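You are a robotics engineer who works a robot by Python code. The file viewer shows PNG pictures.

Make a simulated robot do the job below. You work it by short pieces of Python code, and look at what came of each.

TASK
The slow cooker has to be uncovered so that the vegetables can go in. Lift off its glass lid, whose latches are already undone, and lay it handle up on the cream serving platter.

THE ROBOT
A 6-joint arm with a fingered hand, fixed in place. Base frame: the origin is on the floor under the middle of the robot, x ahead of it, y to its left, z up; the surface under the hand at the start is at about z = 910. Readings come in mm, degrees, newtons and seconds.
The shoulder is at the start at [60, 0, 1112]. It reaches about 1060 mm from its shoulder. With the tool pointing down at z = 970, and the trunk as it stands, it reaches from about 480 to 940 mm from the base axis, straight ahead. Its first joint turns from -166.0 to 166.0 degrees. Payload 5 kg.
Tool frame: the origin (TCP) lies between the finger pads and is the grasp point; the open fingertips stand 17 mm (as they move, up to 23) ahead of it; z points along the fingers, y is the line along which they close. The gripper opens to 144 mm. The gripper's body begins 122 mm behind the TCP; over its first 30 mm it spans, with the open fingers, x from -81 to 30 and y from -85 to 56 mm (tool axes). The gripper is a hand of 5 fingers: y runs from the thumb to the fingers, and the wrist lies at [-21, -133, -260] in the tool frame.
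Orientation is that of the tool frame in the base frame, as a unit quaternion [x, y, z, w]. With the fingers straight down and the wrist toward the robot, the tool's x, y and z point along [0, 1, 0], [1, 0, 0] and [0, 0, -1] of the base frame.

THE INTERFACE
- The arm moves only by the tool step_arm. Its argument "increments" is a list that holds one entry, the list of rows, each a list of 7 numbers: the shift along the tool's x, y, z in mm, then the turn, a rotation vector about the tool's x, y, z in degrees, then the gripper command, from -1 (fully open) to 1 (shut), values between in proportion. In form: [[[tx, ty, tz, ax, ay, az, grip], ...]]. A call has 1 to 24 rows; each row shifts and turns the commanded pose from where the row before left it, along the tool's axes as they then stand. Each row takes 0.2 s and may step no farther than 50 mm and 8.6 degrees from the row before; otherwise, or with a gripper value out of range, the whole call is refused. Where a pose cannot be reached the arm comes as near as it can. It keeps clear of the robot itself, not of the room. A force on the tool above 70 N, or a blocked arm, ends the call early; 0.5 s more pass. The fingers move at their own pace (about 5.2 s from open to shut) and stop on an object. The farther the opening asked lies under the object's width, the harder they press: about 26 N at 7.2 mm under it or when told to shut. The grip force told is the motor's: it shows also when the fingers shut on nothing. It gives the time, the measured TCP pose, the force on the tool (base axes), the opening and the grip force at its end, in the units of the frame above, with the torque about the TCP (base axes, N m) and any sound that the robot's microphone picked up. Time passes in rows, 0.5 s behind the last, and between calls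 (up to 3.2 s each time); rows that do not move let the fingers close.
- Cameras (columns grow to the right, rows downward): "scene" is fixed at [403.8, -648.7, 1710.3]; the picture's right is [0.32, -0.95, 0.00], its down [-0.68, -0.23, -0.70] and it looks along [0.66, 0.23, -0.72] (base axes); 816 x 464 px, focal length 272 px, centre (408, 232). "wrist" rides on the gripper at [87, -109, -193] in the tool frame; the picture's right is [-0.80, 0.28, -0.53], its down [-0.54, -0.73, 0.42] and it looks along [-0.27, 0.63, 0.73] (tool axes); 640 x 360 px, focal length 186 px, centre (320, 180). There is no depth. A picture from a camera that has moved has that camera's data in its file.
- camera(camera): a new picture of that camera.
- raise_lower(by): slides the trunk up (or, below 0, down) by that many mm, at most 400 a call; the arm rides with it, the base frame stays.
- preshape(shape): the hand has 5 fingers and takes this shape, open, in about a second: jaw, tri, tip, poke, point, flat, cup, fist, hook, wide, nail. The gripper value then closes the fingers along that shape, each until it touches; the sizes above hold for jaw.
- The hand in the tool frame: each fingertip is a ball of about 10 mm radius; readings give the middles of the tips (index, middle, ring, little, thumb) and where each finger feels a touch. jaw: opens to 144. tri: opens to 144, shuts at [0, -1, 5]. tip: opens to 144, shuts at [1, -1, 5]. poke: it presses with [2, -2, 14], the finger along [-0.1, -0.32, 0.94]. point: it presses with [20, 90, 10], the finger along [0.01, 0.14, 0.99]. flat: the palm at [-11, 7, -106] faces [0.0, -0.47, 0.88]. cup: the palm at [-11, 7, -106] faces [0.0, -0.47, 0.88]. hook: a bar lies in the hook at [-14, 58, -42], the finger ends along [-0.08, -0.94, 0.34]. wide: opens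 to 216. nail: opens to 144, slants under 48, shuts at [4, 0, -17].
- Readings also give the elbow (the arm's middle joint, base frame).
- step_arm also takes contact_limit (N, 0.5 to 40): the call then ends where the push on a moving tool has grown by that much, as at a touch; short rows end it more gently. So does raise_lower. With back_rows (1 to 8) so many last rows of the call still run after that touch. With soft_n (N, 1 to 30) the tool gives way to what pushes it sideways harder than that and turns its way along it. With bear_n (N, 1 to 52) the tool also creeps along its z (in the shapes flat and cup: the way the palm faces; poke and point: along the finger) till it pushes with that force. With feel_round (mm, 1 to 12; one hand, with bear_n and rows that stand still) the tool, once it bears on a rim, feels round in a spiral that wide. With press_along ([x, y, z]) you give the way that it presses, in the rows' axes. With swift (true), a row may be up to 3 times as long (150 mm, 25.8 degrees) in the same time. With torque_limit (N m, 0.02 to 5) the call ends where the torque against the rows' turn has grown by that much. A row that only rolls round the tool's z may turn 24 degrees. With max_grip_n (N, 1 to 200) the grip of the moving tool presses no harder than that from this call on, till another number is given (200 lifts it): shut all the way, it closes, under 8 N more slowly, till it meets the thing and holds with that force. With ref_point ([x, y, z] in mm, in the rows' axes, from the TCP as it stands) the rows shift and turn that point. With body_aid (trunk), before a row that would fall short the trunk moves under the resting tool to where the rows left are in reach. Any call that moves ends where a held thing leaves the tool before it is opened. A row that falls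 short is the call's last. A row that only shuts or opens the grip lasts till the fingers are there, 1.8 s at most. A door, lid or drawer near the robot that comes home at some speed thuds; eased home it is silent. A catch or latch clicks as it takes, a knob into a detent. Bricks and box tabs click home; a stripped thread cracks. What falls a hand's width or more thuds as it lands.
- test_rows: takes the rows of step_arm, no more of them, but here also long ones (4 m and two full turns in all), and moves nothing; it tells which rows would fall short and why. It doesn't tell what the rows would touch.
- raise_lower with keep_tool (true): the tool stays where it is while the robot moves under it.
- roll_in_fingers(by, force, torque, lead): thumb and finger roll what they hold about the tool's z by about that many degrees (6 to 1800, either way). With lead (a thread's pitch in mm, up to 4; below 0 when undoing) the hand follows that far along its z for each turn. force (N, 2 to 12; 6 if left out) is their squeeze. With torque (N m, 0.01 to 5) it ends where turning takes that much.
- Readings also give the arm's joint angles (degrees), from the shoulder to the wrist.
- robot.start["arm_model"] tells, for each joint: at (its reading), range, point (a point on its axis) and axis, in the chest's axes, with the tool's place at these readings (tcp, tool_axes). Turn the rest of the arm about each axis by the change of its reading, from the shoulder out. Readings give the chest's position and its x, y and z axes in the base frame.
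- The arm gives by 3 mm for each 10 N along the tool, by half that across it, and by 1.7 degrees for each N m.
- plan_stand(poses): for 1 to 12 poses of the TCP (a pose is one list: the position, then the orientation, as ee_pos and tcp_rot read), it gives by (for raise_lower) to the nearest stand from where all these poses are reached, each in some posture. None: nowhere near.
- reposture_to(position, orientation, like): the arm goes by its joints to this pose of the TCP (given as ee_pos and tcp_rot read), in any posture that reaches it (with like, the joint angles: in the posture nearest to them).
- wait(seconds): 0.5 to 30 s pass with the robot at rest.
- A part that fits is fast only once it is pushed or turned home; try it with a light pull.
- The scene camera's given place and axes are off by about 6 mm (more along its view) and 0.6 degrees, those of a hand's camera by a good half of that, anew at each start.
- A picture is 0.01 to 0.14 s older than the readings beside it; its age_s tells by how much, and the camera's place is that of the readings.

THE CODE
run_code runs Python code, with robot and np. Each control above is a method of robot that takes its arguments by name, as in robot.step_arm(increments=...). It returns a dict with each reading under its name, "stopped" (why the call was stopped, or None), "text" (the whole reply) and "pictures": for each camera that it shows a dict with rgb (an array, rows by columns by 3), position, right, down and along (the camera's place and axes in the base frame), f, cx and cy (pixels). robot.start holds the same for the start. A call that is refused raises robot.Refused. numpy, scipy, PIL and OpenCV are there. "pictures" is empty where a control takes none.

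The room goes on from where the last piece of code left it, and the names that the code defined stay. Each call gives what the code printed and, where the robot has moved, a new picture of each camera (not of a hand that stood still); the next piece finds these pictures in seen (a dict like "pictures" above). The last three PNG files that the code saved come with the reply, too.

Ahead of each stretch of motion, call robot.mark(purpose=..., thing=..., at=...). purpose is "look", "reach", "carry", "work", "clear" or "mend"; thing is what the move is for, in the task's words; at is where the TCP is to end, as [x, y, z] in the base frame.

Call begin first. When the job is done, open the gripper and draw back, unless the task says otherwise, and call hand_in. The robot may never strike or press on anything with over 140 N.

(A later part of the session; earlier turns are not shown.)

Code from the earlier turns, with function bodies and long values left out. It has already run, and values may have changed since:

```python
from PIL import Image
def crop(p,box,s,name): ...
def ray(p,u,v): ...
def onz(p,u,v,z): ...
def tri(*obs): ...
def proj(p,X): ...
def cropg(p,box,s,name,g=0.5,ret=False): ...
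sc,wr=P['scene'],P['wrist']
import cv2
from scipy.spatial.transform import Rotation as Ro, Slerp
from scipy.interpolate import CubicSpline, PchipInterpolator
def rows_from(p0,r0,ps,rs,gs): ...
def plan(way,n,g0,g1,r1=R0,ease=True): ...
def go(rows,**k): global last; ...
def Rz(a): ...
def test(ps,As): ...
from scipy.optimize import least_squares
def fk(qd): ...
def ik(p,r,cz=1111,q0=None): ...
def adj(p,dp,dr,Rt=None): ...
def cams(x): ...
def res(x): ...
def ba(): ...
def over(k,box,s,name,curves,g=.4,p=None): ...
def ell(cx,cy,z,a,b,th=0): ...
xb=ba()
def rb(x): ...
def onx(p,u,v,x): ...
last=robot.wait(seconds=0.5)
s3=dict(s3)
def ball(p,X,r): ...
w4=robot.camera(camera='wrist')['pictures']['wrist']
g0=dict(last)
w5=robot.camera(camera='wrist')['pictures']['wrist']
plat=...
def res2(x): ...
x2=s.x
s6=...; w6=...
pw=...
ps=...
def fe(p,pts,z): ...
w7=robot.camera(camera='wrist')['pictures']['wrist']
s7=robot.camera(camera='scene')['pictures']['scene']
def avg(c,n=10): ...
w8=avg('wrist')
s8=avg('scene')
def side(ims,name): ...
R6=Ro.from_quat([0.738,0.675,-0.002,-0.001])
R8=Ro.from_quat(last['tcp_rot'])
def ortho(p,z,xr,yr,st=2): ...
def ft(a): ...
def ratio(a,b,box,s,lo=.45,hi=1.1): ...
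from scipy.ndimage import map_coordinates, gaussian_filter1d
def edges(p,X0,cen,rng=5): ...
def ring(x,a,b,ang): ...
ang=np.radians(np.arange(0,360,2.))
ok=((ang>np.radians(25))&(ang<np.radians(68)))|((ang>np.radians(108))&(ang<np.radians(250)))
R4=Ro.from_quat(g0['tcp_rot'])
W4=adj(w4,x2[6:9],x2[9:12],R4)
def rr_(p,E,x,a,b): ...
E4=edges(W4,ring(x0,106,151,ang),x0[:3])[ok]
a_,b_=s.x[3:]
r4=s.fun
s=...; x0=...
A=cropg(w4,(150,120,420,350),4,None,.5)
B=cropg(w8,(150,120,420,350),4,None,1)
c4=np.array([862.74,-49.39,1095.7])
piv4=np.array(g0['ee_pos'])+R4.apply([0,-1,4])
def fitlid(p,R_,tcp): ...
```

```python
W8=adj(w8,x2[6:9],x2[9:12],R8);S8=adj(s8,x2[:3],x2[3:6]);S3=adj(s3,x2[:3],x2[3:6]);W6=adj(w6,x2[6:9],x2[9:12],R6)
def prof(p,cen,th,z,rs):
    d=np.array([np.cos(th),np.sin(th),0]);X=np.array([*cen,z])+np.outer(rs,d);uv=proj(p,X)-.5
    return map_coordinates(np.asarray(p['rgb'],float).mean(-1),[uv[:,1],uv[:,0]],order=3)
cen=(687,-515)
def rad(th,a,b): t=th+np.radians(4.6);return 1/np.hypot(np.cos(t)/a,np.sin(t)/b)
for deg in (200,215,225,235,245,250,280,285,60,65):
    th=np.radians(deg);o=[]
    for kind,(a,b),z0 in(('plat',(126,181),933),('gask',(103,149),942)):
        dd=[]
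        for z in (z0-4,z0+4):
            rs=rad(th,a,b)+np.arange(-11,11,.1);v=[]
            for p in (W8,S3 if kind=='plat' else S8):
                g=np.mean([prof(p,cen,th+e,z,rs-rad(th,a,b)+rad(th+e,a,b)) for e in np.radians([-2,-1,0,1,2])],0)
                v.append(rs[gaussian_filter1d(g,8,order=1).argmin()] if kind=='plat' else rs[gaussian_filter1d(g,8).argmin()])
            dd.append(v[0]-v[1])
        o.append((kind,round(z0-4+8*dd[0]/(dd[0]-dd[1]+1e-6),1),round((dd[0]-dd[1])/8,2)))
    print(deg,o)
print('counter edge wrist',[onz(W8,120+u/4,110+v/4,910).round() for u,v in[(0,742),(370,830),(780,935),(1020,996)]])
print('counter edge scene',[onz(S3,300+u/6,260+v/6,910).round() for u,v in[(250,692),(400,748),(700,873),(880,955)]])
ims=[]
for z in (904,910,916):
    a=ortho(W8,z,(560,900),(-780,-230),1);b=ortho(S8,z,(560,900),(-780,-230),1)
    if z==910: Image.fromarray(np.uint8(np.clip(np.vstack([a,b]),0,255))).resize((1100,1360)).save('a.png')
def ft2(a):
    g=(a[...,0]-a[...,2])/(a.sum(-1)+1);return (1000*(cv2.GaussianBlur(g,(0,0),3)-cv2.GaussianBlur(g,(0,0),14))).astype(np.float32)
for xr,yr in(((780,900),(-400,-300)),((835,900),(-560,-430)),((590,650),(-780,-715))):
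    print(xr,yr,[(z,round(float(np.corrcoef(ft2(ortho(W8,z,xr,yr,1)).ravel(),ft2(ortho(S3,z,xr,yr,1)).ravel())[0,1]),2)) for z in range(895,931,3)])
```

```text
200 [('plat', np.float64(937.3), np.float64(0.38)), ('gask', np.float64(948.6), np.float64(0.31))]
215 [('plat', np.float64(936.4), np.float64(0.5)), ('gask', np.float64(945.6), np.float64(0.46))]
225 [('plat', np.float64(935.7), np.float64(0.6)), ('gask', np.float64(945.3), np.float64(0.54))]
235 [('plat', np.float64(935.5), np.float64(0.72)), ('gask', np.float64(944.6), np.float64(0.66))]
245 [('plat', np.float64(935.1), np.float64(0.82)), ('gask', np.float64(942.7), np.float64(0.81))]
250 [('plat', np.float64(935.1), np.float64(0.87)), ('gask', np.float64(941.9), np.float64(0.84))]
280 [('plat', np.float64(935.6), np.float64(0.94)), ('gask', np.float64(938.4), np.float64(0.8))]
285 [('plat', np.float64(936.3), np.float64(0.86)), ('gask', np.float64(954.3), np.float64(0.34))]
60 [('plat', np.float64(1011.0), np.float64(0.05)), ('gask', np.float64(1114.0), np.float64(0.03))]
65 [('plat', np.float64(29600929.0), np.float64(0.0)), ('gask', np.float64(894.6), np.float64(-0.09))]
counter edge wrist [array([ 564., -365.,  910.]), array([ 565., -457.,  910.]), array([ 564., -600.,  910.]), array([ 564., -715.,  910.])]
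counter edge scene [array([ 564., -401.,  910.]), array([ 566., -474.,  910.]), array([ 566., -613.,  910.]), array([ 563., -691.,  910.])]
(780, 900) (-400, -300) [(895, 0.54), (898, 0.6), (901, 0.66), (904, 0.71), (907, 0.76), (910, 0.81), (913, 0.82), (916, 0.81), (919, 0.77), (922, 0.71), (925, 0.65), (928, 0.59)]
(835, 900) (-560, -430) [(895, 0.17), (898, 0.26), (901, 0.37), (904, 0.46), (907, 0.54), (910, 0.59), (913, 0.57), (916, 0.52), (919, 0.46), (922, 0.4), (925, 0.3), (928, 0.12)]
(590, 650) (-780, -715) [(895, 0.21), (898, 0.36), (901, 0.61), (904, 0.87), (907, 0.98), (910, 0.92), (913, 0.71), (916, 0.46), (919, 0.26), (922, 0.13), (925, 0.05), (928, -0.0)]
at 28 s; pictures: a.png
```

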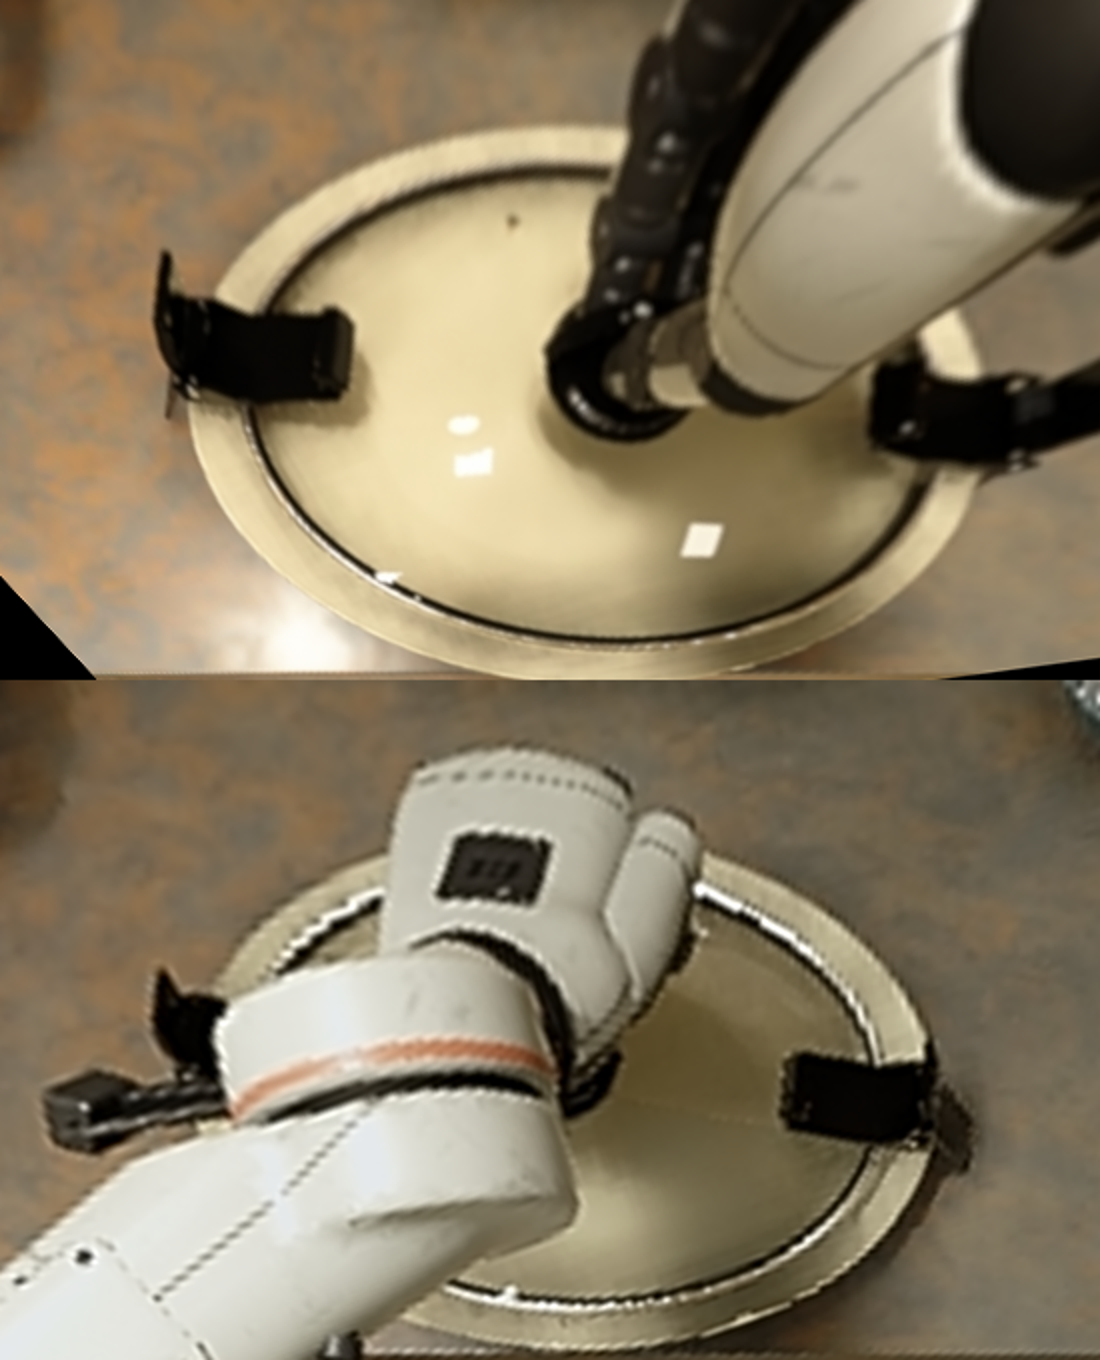

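```python
robot.mark(purpose='carry',thing='glass lid, settling it onto the cream serving platter',at=[689,-522,995])
go([[0,0,0,0,0,0,1]]*2+[[-1.3,0,0,0,0,0,1]]*7+[[0,0,0,0,0,0,1]]*3,bear_n=2)
w9=avg('wrist',5);s9=avg('scene',5)
side([cropg(w8,(145,125,205,198),12,None,.7),cropg(w9,(145,125,205,198),12,None,.7)],'a.png')
side([cropg(s8,(425,340,480,395),13,None,.7),cropg(s9,(425,340,480,395),13,None,.7)],'b.png')
cropg(w9,(120,110,440,360),4,'c.png',.9)
print(fitlid(w9,Ro.from_quat(last['tcp_rot']),last['ee_pos']))
```

```text
time_s: 30.7
ee_pos: [689.5, -518.8, 1001.0]
tcp_rot: [0.735, 0.678, 0.003, -0.001]
ft_force: [-0.1, 4.5, -6.3]
mean force: [-0.49, 4.57, -5.98]
moment: [0.05, 0.01, -0.01]
grip_width: 0.0
gripper_force: 25.7
shape: tri
fingertips: [[11.1, 11.0, 6.1], [-11.8, 9.7, 6.1], [-34.6, -6.2, -93.1], [-52.8, -7.9, -99.6], [-0.7, -12.0, 3.6]]
touch: [[12.7, 2.9, 4.8], [-13.1, 3.1, 3.3], -, -, [0.5, -7.3, 4.0]]
joint angles: [47.2, 55.0, 0.0, 43.2, 11.7, 66.2, -71.6]
elbow: [272.9, -229.3, 1278.9]
joints allow a turn about the tool's z of: [100.0, -10.0]
trunk travel left (down, up): [-521.0, 69.0]
chest position: [2.1, -1.1, 1110.8]
chest axes: [[1.0, 0.0001, -0.0016], [-0.0001, 1.0, 0.0012], [0.0016, -0.0012, 1.0]]
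(array([ 685.1, -521.4,  945.5,   -0.5,    2. ,   -4.9]), array([ 0.2, -0.3, -0.7]), np.float64(0.36))
at 31 s; pictures: scene, wrist, a.png, b.png, c.png
```

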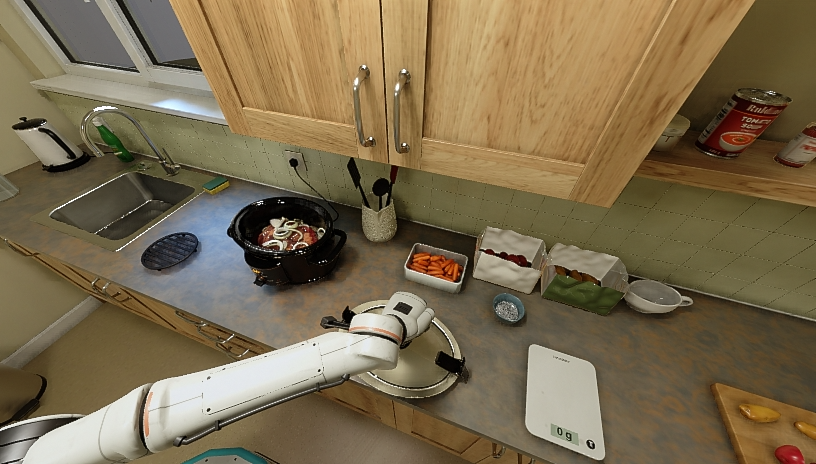

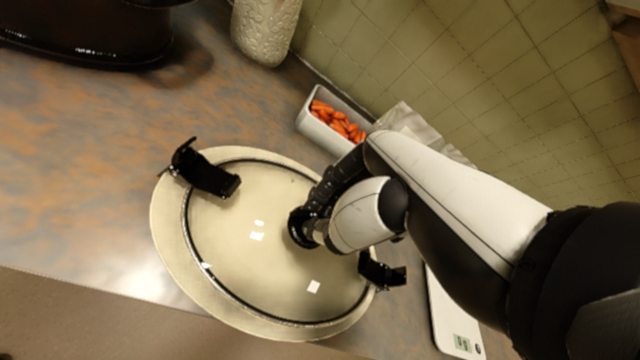

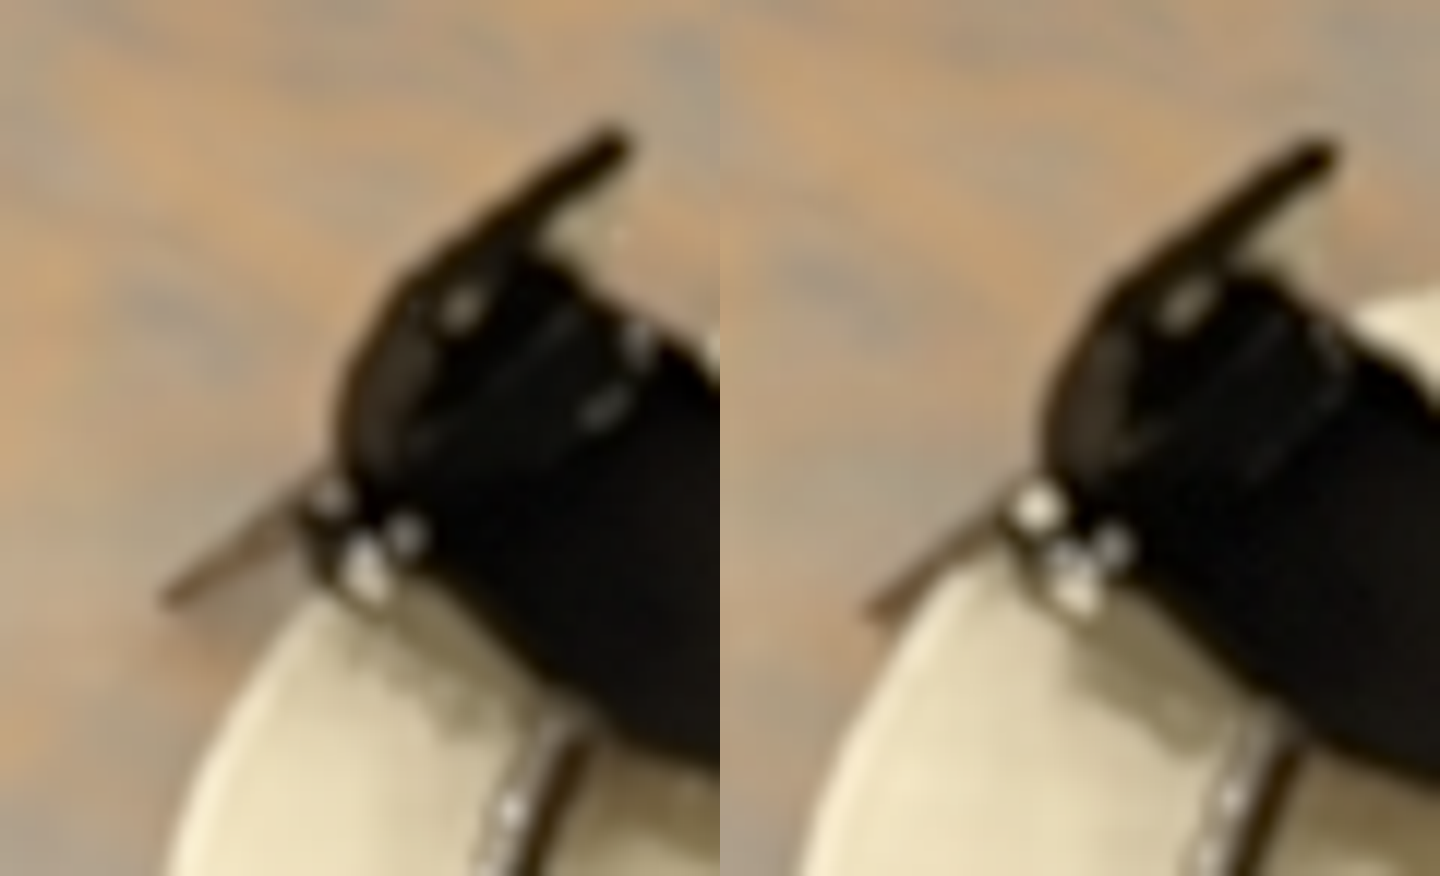

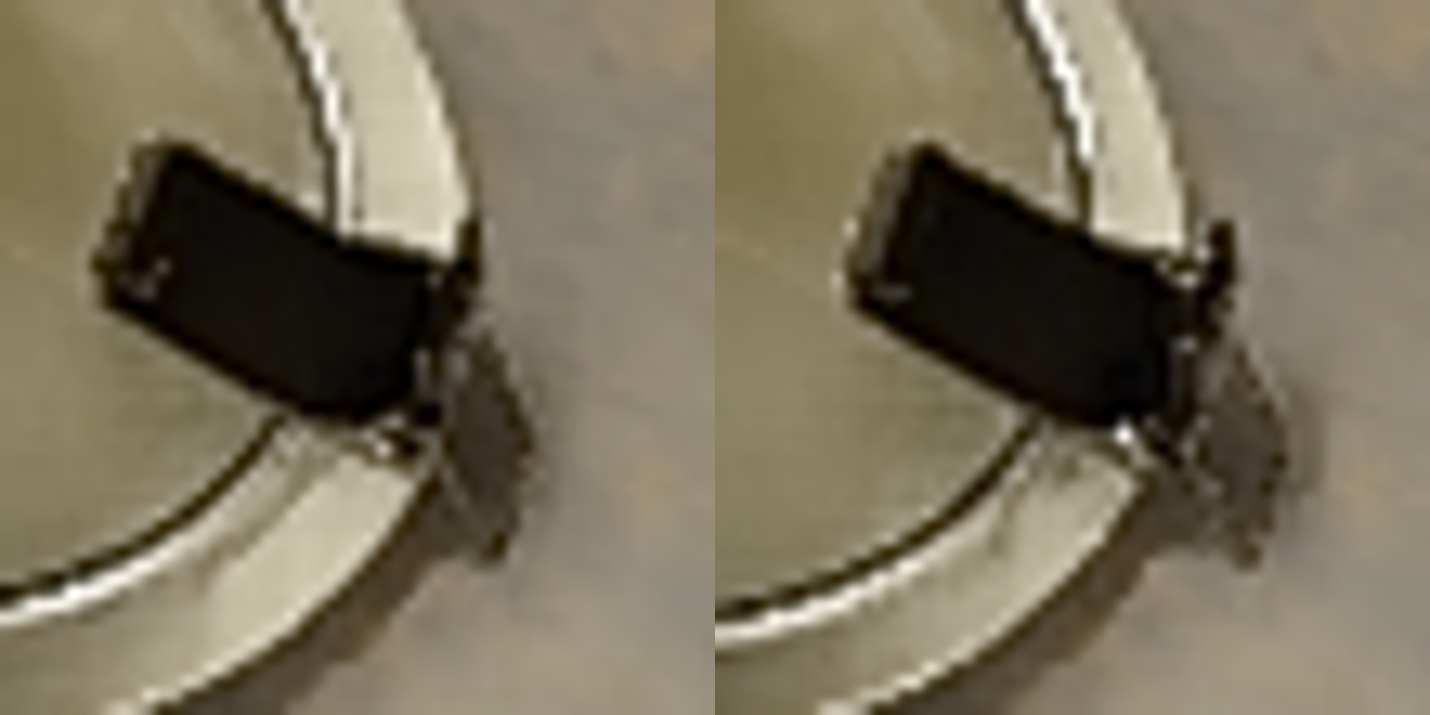

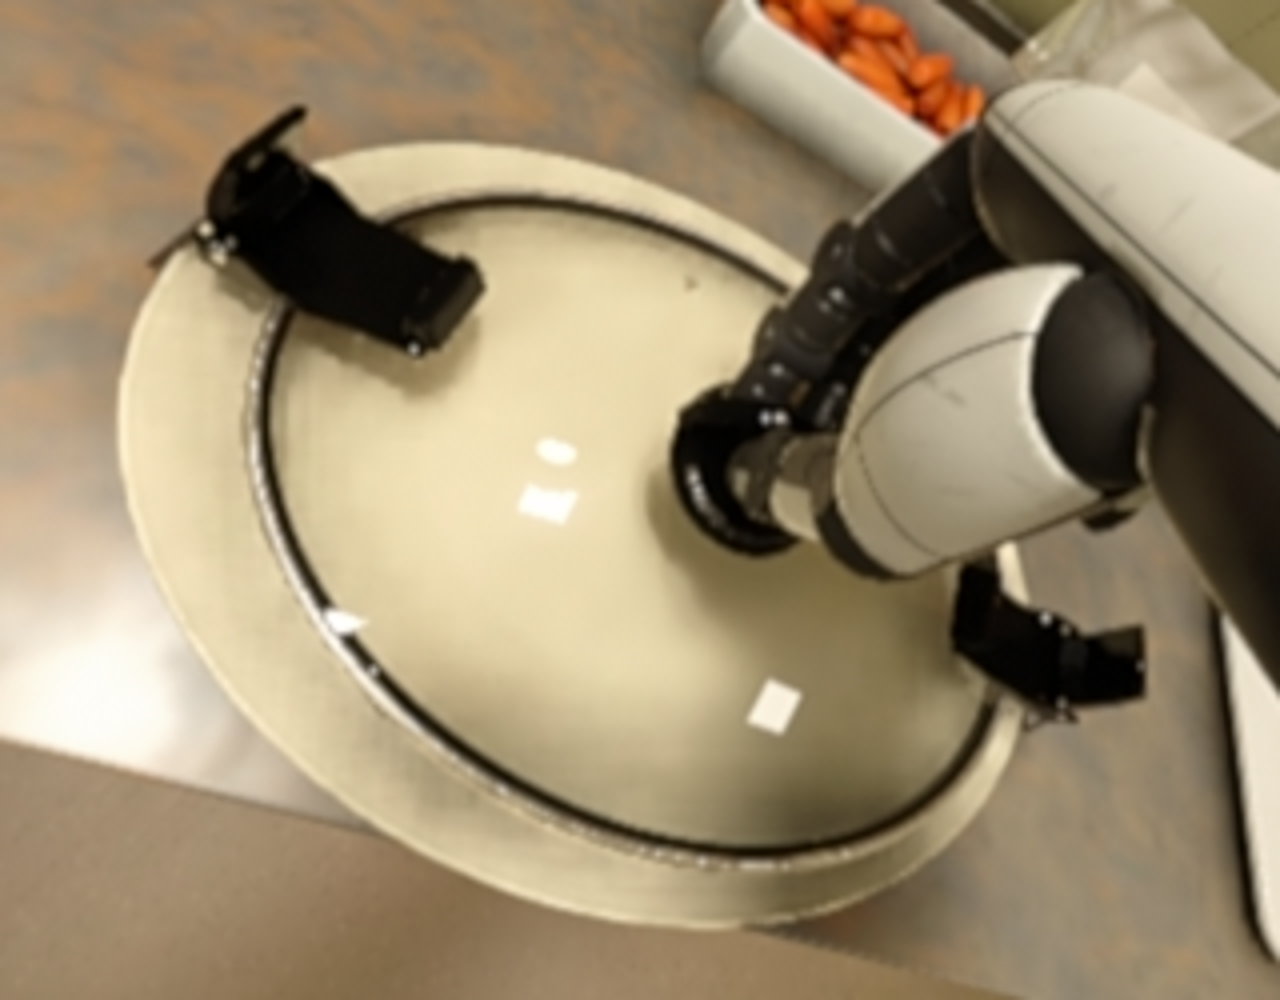

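```python
w9=avg('wrist',10);s9=avg('scene',10);R9=Ro.from_quat(last['tcp_rot'])
def gray(p,sg=.8): return cv2.GaussianBlur(np.asarray(p['rgb'],np.float32).mean(-1),(0,0),sg)
def back(p,U,V,Z):
    d=p['along']+np.outer((U+.5-p['cx'])/p['f'],p['right'])+np.outer((V+.5-p['cy'])/p['f'],p['down']);return p['position']+d*((Z-p['position'][2])/d[:,2])[:,None]
def shift(A,B,box):
    a=gray(A);b=gray(B);V,U=np.mgrid[box[1]:box[3],box[0]:box[2]];t=a[V,U].ravel()
    s=least_squares(lambda y:map_coordinates(b,[V.ravel()+y[1],U.ravel()+y[0]],order=1,output=float)*y[2]+y[3]-t,[.1,.1,1,0],loss='cauchy',f_scale=6,diff_step=None);return s.x[:2].round(2)
for nm,box in dict(lever=(186,131,202,146),lbr=(228,170,246,200),vent=(289,176,298,185),knob=(284,212,312,252),rbr=(353,256,364,280),rlever=(396,263,410,292),spot=(250,216,270,245),spot2=(304,277,325,298)).items(): print(nm,shift(w8,w9,box),shift(w8,w7,box),shift(w8,w6,box))
def track(p,X0,cen,kind):
    G=gray(p,.5);uv=proj(p,X0);t=np.gradient(uv,axis=0);n=np.c_[t[:,1],-t[:,0]];n/=np.linalg.norm(n,axis=1)[:,None]
    n*=np.sign(((uv-proj(p,cen))*n).sum(1))[:,None];s=np.arange(-5,5.01,.05);out=[]
    for a,b in zip(uv,n):
        q=a+np.outer(s,b)-.5;g=map_coordinates(G,[q[:,1],q[:,0]],order=1);g=gaussian_filter1d(g,16,order=0 if kind=='g' else 1);out.append(a+s[g.argmin()]*b)
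    return np.array(out)
x8=np.array([686,-514,941.5,0,2.7,-4.7])
E={k:track(dict(W8,rgb=p['rgb']),ring(x8,103,150,ang),x8[:3],'g')[ok] for k,p in (('6',w6),('7',w7),('8',w8),('9',w9))}
s=least_squares(lambda y:rr_(W8,E['8'],np.array([y[0],y[1],941.5,0,2.7,y[2]]),y[3],y[4]),[686,-514,-4.7,103,150],loss='soft_l1',f_scale=.5);print(s.x);r8=s.fun;x8[[0,1,5]]=s.x[:3];ga,gb=s.x[3:]
FB=[((186,131,202,146),990),((228,170,246,200),962),((284,212,312,252),975),((353,256,364,280),962),((396,263,410,292),990)]
FX=np.array([onz(W8,(b[0]+b[2])/2,(b[1]+b[3])/2,z) for b,z in FB])
for k,p in (('6',w6),('7',w7),('9',w9)):
    D=np.array([shift(w8,p,b) for b,z in FB])
    def f(y):
        Rr=Ro.from_rotvec(y[3:],degrees=True);xx=np.r_[x8[:3]+y[:3],(Rr*Ro.from_euler('xyz',x8[3:],degrees=True)).as_euler('xyz',degrees=True)]
        return np.r_[(rr_(W8,E[k],xx,ga,gb)-r8)/.4,(proj(W8,Rr.apply(FX-x8[:3])+xx[:3])-proj(W8,FX)-D).ravel()/.12]
    s=least_squares(f,np.zeros(6),loss='soft_l1');print(k,'lid rel. to hand',s.x.round(2),np.sqrt(np.diag(np.linalg.inv(s.jac.T@s.jac))).round(2),round(s.cost,1))
# camera motion from the still room
def hp(p): g=gray(p,1.2);g=np.log(g+10);return g-cv2.GaussianBlur(g,(0,0),6)
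M=np.zeros((360,640),np.uint8)
for poly in ([(5,85),(200,85),(225,70),(295,85),(290,135),(215,135),(190,122),(150,150),(135,220),(160,285),(190,315),(170,325),(5,280)],[(395,300),(425,280),(450,350),(355,355)]): cv2.fillPoly(M,[np.array(poly)],1)
V,U=np.nonzero(M);X=back(W8,U,V,910);t=hp(w8)[V,U];h9=hp(w9)
def f(y):
    uv=proj(adj(W8,y[:3],y[3:]),X)-.5;return map_coordinates(h9,[uv[:,1],uv[:,0]],order=1,mode='nearest',output=float)-t
s=least_squares(f,[-.5,-7,.3,0,0,0],loss='soft_l1',f_scale=.005,x_scale=[1,1,1,.2,.2,.2]);print('camera',s.x.round(2))
print('scene right bracket',shift(s8,s9,(429,348,448,372)),'platter edge',shift(s8,s9,(400,394,440,402)),shift(s8,s9,(438,320,463,350)))
```

```text
lever [-1.24  0.72] [ 0.34 -0.11] [ 0.49 -0.48]
lbr [-0.58  0.48] [0.07 0.07] [ 0.11 -0.63]
vent [-0.9   0.05] [-0.91  0.  ] [-1.    0.53]
knob [-0.02  0.06] [0.04 0.02] [ 0.01 -0.05]
rbr [ 0.05 -0.92] [-0.03  0.33] [-0.18  1.78]
rlever [-0.08 -1.1 ] [-0.01  0.26] [-0.    0.63]
spot [-0.92  0.03] [-0.67  1.13] [-0.84  0.82]
spot2 [-0.62 -0.07] [-0.33  1.68] [0.75 2.38]
[ 686.79900381 -513.84682663   -5.26611717  105.88295905  152.47589929]
6 lid rel. to hand [-0.46  0.26  0.48  0.15  0.34 -0.36] [0.06 0.09 0.14 0.09 0.12 0.07] 44.5
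7 lid rel. to hand [-0.51 -0.01  0.05  0.08  0.64 -0.13] [0.06 0.08 0.11 0.07 0.09 0.05] 37.6
9 lid rel. to hand [-0.06  0.16  0.04  0.03  0.1   0.54] [0.06 0.08 0.11 0.08 0.09 0.05] 29.2
camera [-0.9  -6.94  0.02 -0.01 -0.18  0.09]
scene right bracket [2.94 0.47] platter edge [0.51 0.  ] [0.25 0.14]
at 31 s; pictures: none, as the robot has not moved
```

```python
robot.mark(purpose='carry',thing='glass lid, turned so that its rim lies on the cream serving platter',at=[688,-517,998])
p0=np.array(last['ee_pos']);p1=np.array([688,-517,1010.]);n=13;t=np.arange(1,n+1)/n
sm=lambda u:(lambda v:v*v*(3-2*v))(np.clip(u,0,1))
f=PchipInterpolator([0,.25,.6,1],[p0,[689.5,-515,1012],[689,-515.5,1017],p1])
rows=rows_from(p0,R9,f(t),[Rz(-4.6-40.9*sm((u-.12)/.88)) for u in t],[1]*n)
tx=robot.test_rows(increments=[rows+[[0,0,20,0,0,0,1]]])['text'];print(tx)
if tx.startswith('every'):
    go(rows)
    wa=avg('wrist',3);sa=avg('scene',3);Ra=Ro.from_quat(last['tcp_rot'])
    cropg(wa,(120,110,440,360),4,'a.png',.9);cropg(sa,(300,260,500,430),6,'b.png',.8)
    print(fitlid(wa,Ra,last['ee_pos']))
```

```text
every row is in reach
fingertips at the last pose, as now bent (base frame): [[703.0, -519.0, 983.0], [686.0, -536.0, 983.0], [659.0, -540.0, 1082.0], [645.0, -552.0, 1089.0], [679.0, -512.0, 985.0]]
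time_s: 33.8
ee_pos: [688.4, -519.8, 1008.9]
tcp_rot: [0.925, 0.38, -0.002, 0.0]
ft_force: [-0.3, 0.3, -9.1]
moment: [0.04, -0.03, -0.01]
grip_width: 0.0
gripper_force: 26.5
shape: tri
fingertips: [[11.1, 11.0, 6.1], [-11.8, 9.7, 6.1], [-34.6, -6.2, -93.1], [-52.8, -7.9, -99.6], [-0.7, -12.0, 3.6]]
touch: [[12.4, 2.3, 5.0], [-12.6, 3.4, 2.3], -, -, [1.1, -5.6, 2.8]]
joint angles: [40.3, 43.5, 0.0, 61.6, -16.5, 44.2, -3.6]
elbow: [268.6, -178.2, 1342.0]
joints allow a turn about the tool's z of: [60.0, -50.0]
trunk travel left (down, up): [-521.0, 69.0]
chest position: [2.3, -1.5, 1110.7]
chest axes: [[1.0, 0.0, -0.0017], [0.0, 1.0, 0.0014], [0.0017, -0.0014, 1.0]]
(array([ 684.4, -519.8,  953.7,    0.5,    2.4,  -44. ]), array([ 0.6, -2.1, -0.4]), np.float64(0.55))
at 34 s; pictures: scene, wrist, a.png, b.png
```

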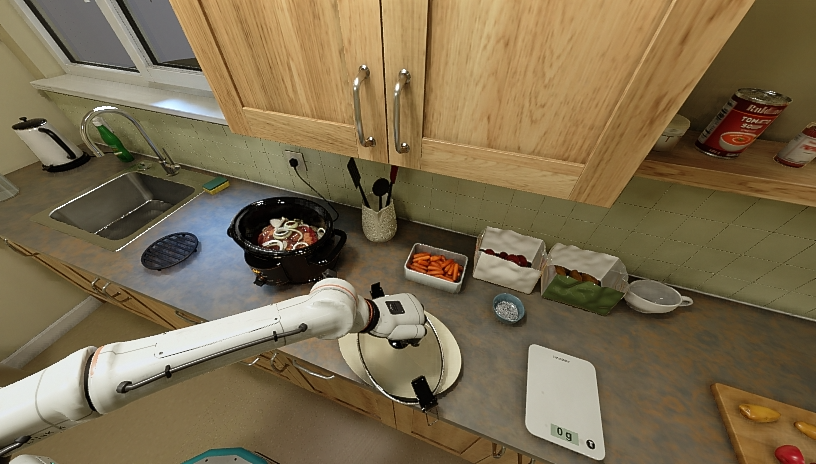

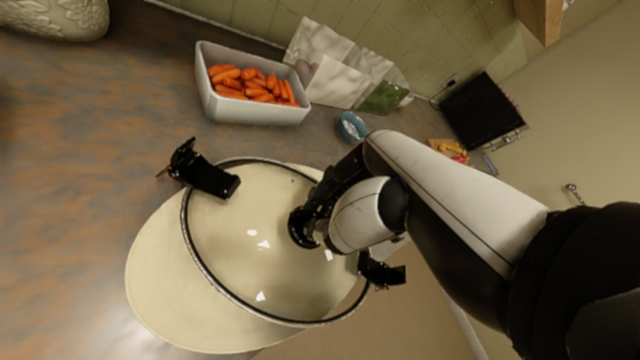

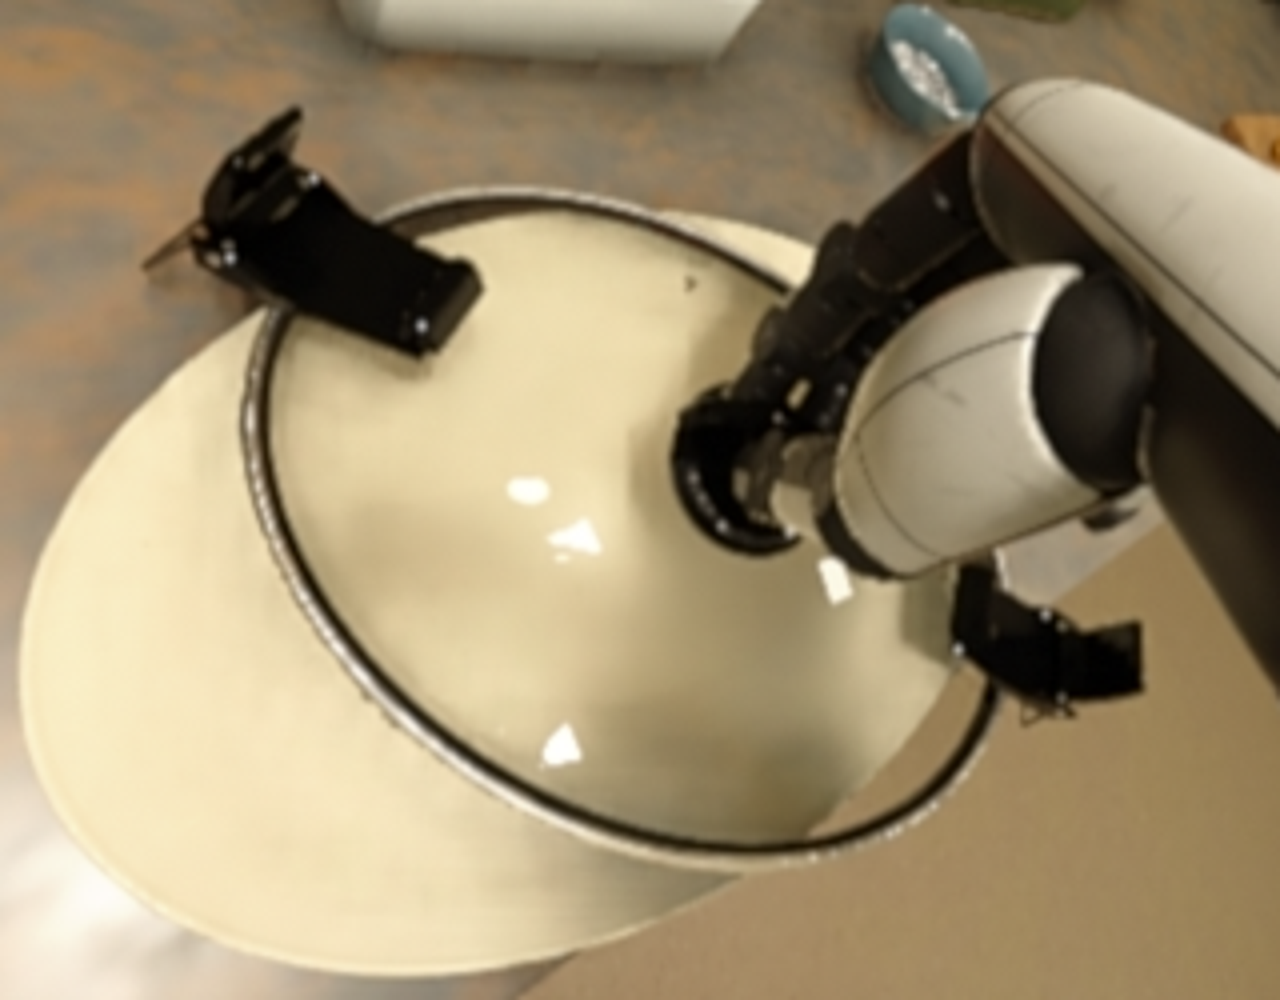

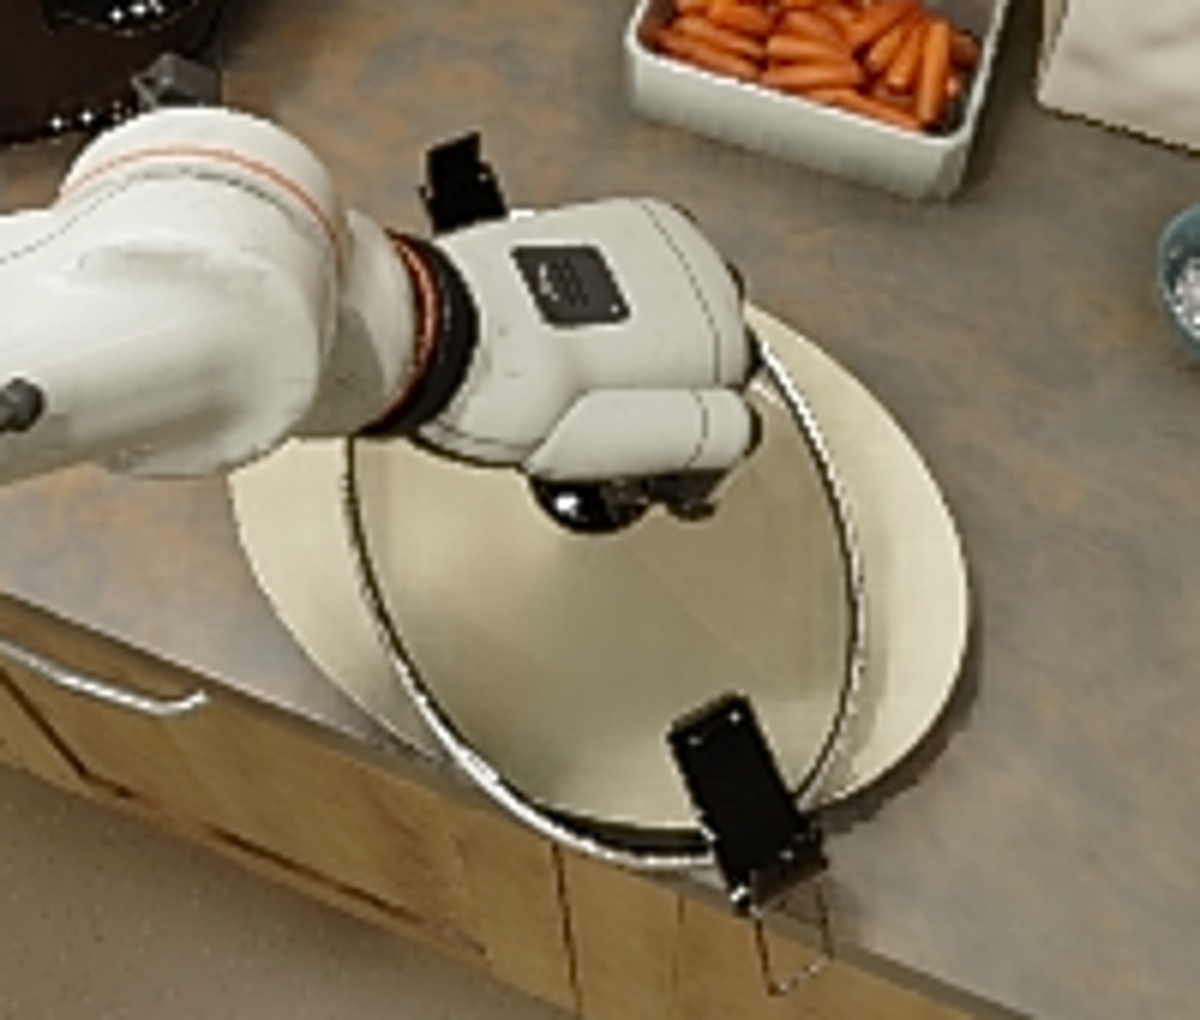

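```python
Sa=adj(sa,x2[:3],x2[3:6]);print('wire',onz(Sa,300+831/6,260+957/6,918).round(),onz(Sa,300+773/6,260+993/6,918).round())
robot.mark(purpose='carry',thing='glass lid onto the cream serving platter',at=[689,-516,996])
rows=plan([[689,-516.5,1003],[689,-516.5,998],[689,-516.5,987]],14,1,1,Rz(-45.5),ease=False)
go(rows,contact_limit=10)
wb=avg('wrist',3);sb=avg('scene',3);Rb=Ro.from_quat(last['tcp_rot'])
cropg(wb,(120,110,440,360),4,'a.png',.9);cropg(sb,(300,260,500,430),6,'b.png',.8)
print(fitlid(wb,Rb,last['ee_pos']))
```

```text
wire [ 554. -672.  918.] [ 535. -654.  918.]
time_s: 36.4
ee_pos: [687.4, -515.5, 1001.3]
tcp_rot: [0.926, 0.377, 0.001, 0.003]
ft_force: [0.3, 2.0, -4.9]
moment: [-0.02, -0.09, -0.02]
grip_width: 0.0
gripper_force: 25.7
shape: tri
fingertips: [[12.3, 10.1, 5.2], [-12.1, 10.3, 5.1], [-34.6, -6.2, -93.1], [-52.8, -7.9, -99.6], [-0.4, -12.7, 4.3]]
touch: [[12.0, 2.5, 4.8], [-12.4, 3.2, 3.9], -, -, [1.1, -4.6, 2.2]]
joint angles: [40.0, 43.2, 0.0, 63.4, -16.7, 42.2, -1.7]
elbow: [265.9, -173.6, 1343.1]
joints allow a turn about the tool's z of: [60.0, -50.0]
trunk travel left (down, up): [-521.0, 69.0]
chest position: [2.2, -1.2, 1110.7]
chest axes: [[1.0, 0.0001, -0.0016], [-0.0001, 1.0, 0.0012], [0.0016, -0.0012, 1.0]]
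stopped in row 11: the force on the tool changed by as much as was asked; the commanded pose now lies on the row's line, as far along as the tool got
(array([ 686.3, -516.9,  946.2,   -0.4,   -0.5,  -44.9]), array([ 2.3, -1.1, -0.2]), np.float64(1.05))
at 36 s; pictures: scene, wrist, a.png, b.png
```

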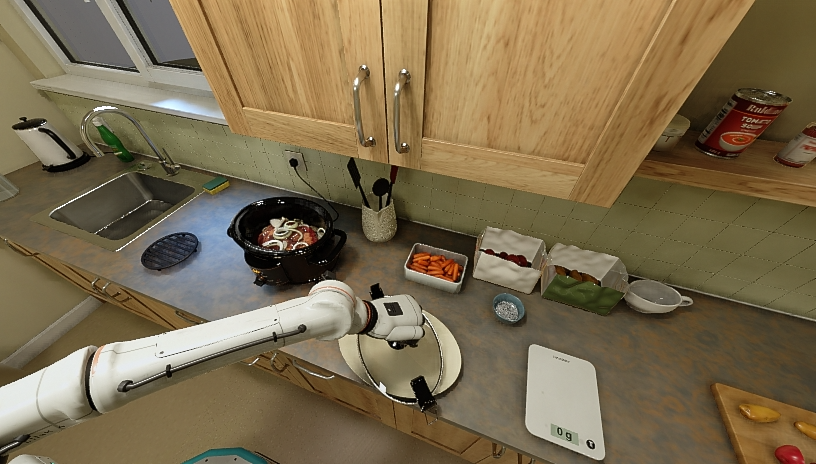

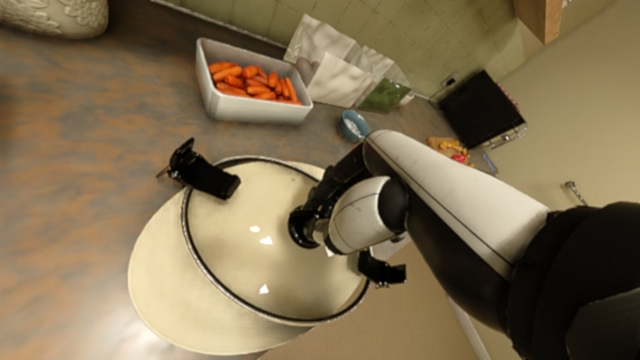

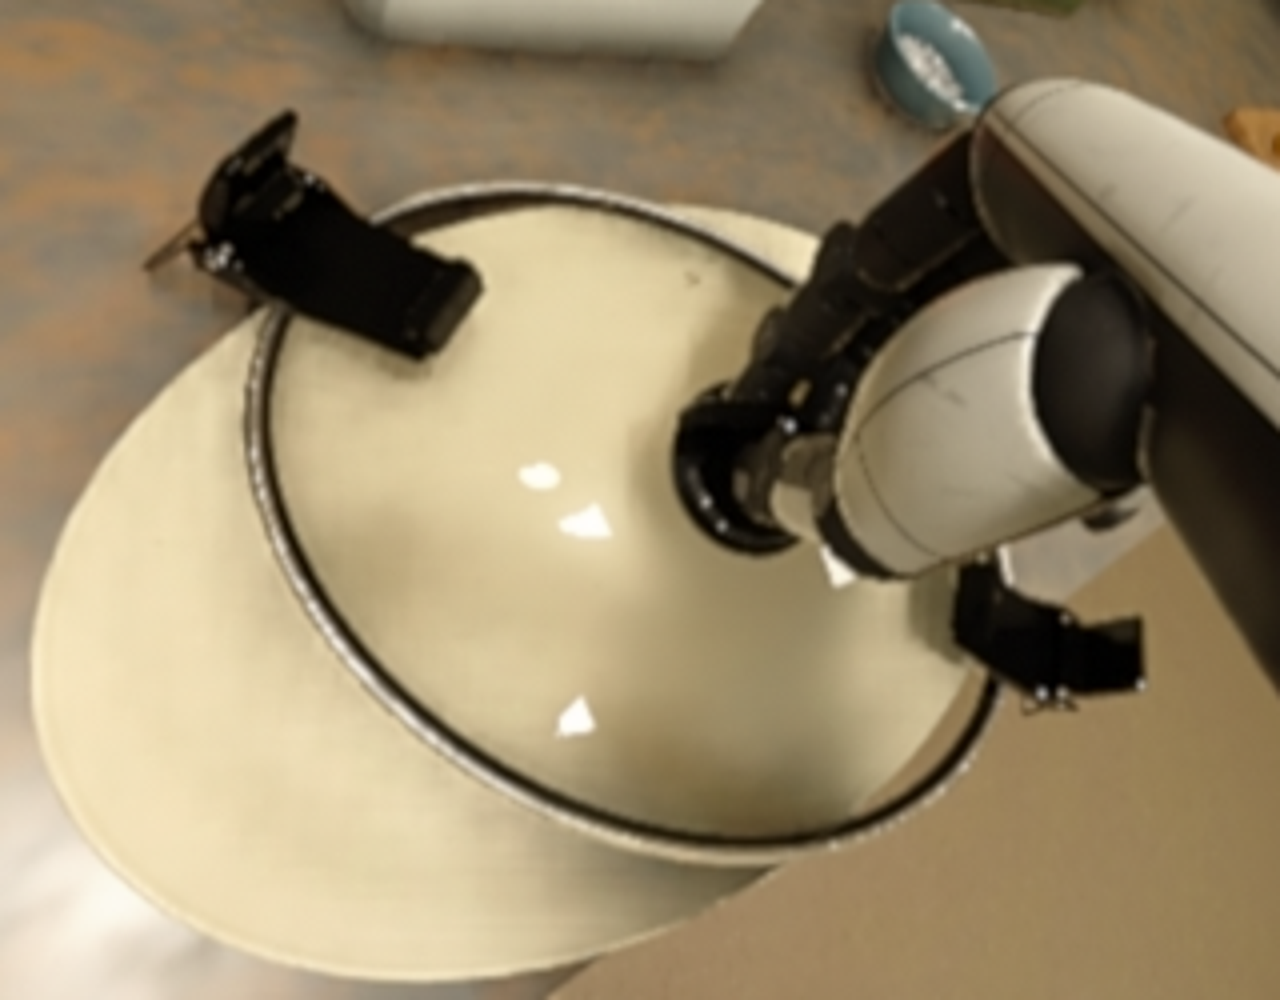

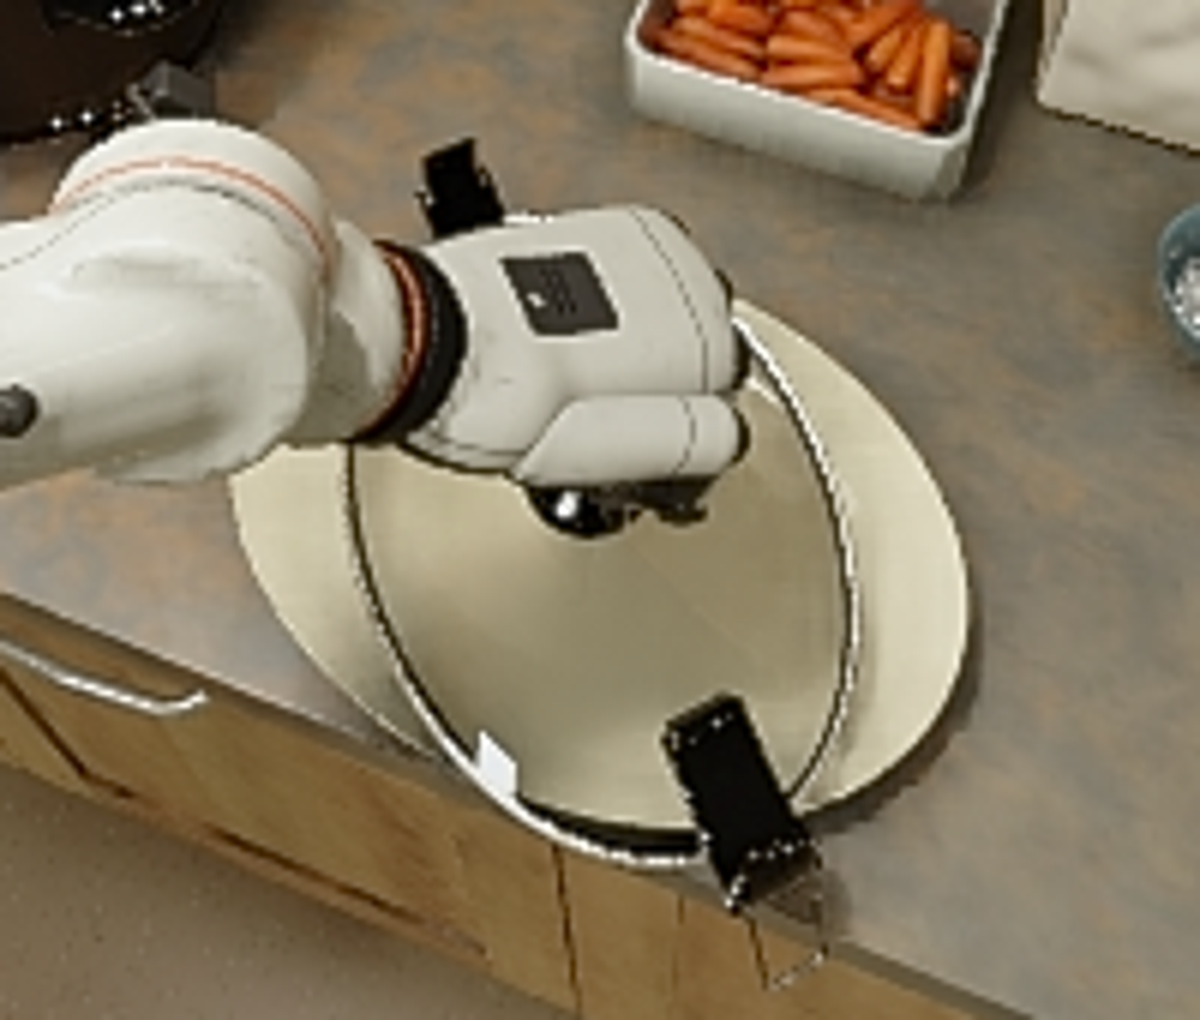

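```python
robot.mark(purpose='clear',thing='glass lid',at=[620,-400,1170])
go([[0,0,0.8,0,0,0,1],[0,0,0,0,0,0,0.6],[0,0,0,0,0,0,0.6]])
if not last.get('touch') or all(t is None or t=='-' for t in last['touch']):
    if last['grip_width']>18:
        go(plan([[686,-513,1050],[620,-400,1170]],13,0.5,-0.5,Rz(-35)))
cropg(avg('wrist',3),(0,0,640,360),2,'a.png',.9);cropg(avg('scene',3),(300,260,500,430),6,'b.png',.8)
```

```text
time_s: 38.1
ee_pos: [688.0, -516.5, 1000.1]
tcp_rot: [0.926, 0.377, 0.0, 0.002]
ft_force: [0.5, 0.0, 0.0]
mean force: [0.26, -0.06, -0.26]
moment: [0.02, 0.0, -0.01]
grip_width: 28.8
gripper_force: 0.0
shape: tri
fingertips: [[12.4, 24.3, 5.8], [-12.3, 24.7, 5.5], [-34.8, -9.5, -79.6], [-50.8, -12.0, -88.1], [-0.4, -25.6, 4.5]]
joint angles: [40.0, 43.3, 0.0, 63.4, -16.9, 42.1, -1.6]
elbow: [271.1, -175.1, 1343.1]
joints allow a turn about the tool's z of: [60.0, -50.0]
trunk travel left (down, up): [-521.0, 69.0]
chest position: [1.8, -1.1, 1110.8]
chest axes: [[1.0, 0.0, -0.0013], [0.0, 1.0, 0.001], [0.0013, -0.001, 1.0]]
time_s: 41.6
ee_pos: [621.2, -402.4, 1170.1]
tcp_rot: [0.887, 0.462, -0.001, 0.0]
ft_force: [0.7, 0.7, -0.2]
moment: [-0.02, 0.0, -0.02]
grip_width: 110.4
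gripper_force: 0.0
shape: tri
fingertips: [[12.3, 64.0, 6.2], [-12.0, 64.7, 5.6], [-35.0, -10.1, -78.6], [-50.8, -12.0, -88.1], [-0.3, -65.9, 4.9]]
joint angles: [38.0, 17.4, 0.0, 79.0, -12.1, 54.3, -18.4]
elbow: [172.7, -88.1, 1437.0]
joints allow a turn about the tool's z of: [90.0, -70.0]
trunk travel left (down, up): [-521.0, 69.0]
chest position: [1.6, -0.9, 1111.2]
chest axes: [[1.0, 0.0, -0.0009], [0.0, 1.0, 0.0006], [0.0009, -0.0006, 1.0]]
at 42 s; pictures: scene, wrist, a.png, b.png
```

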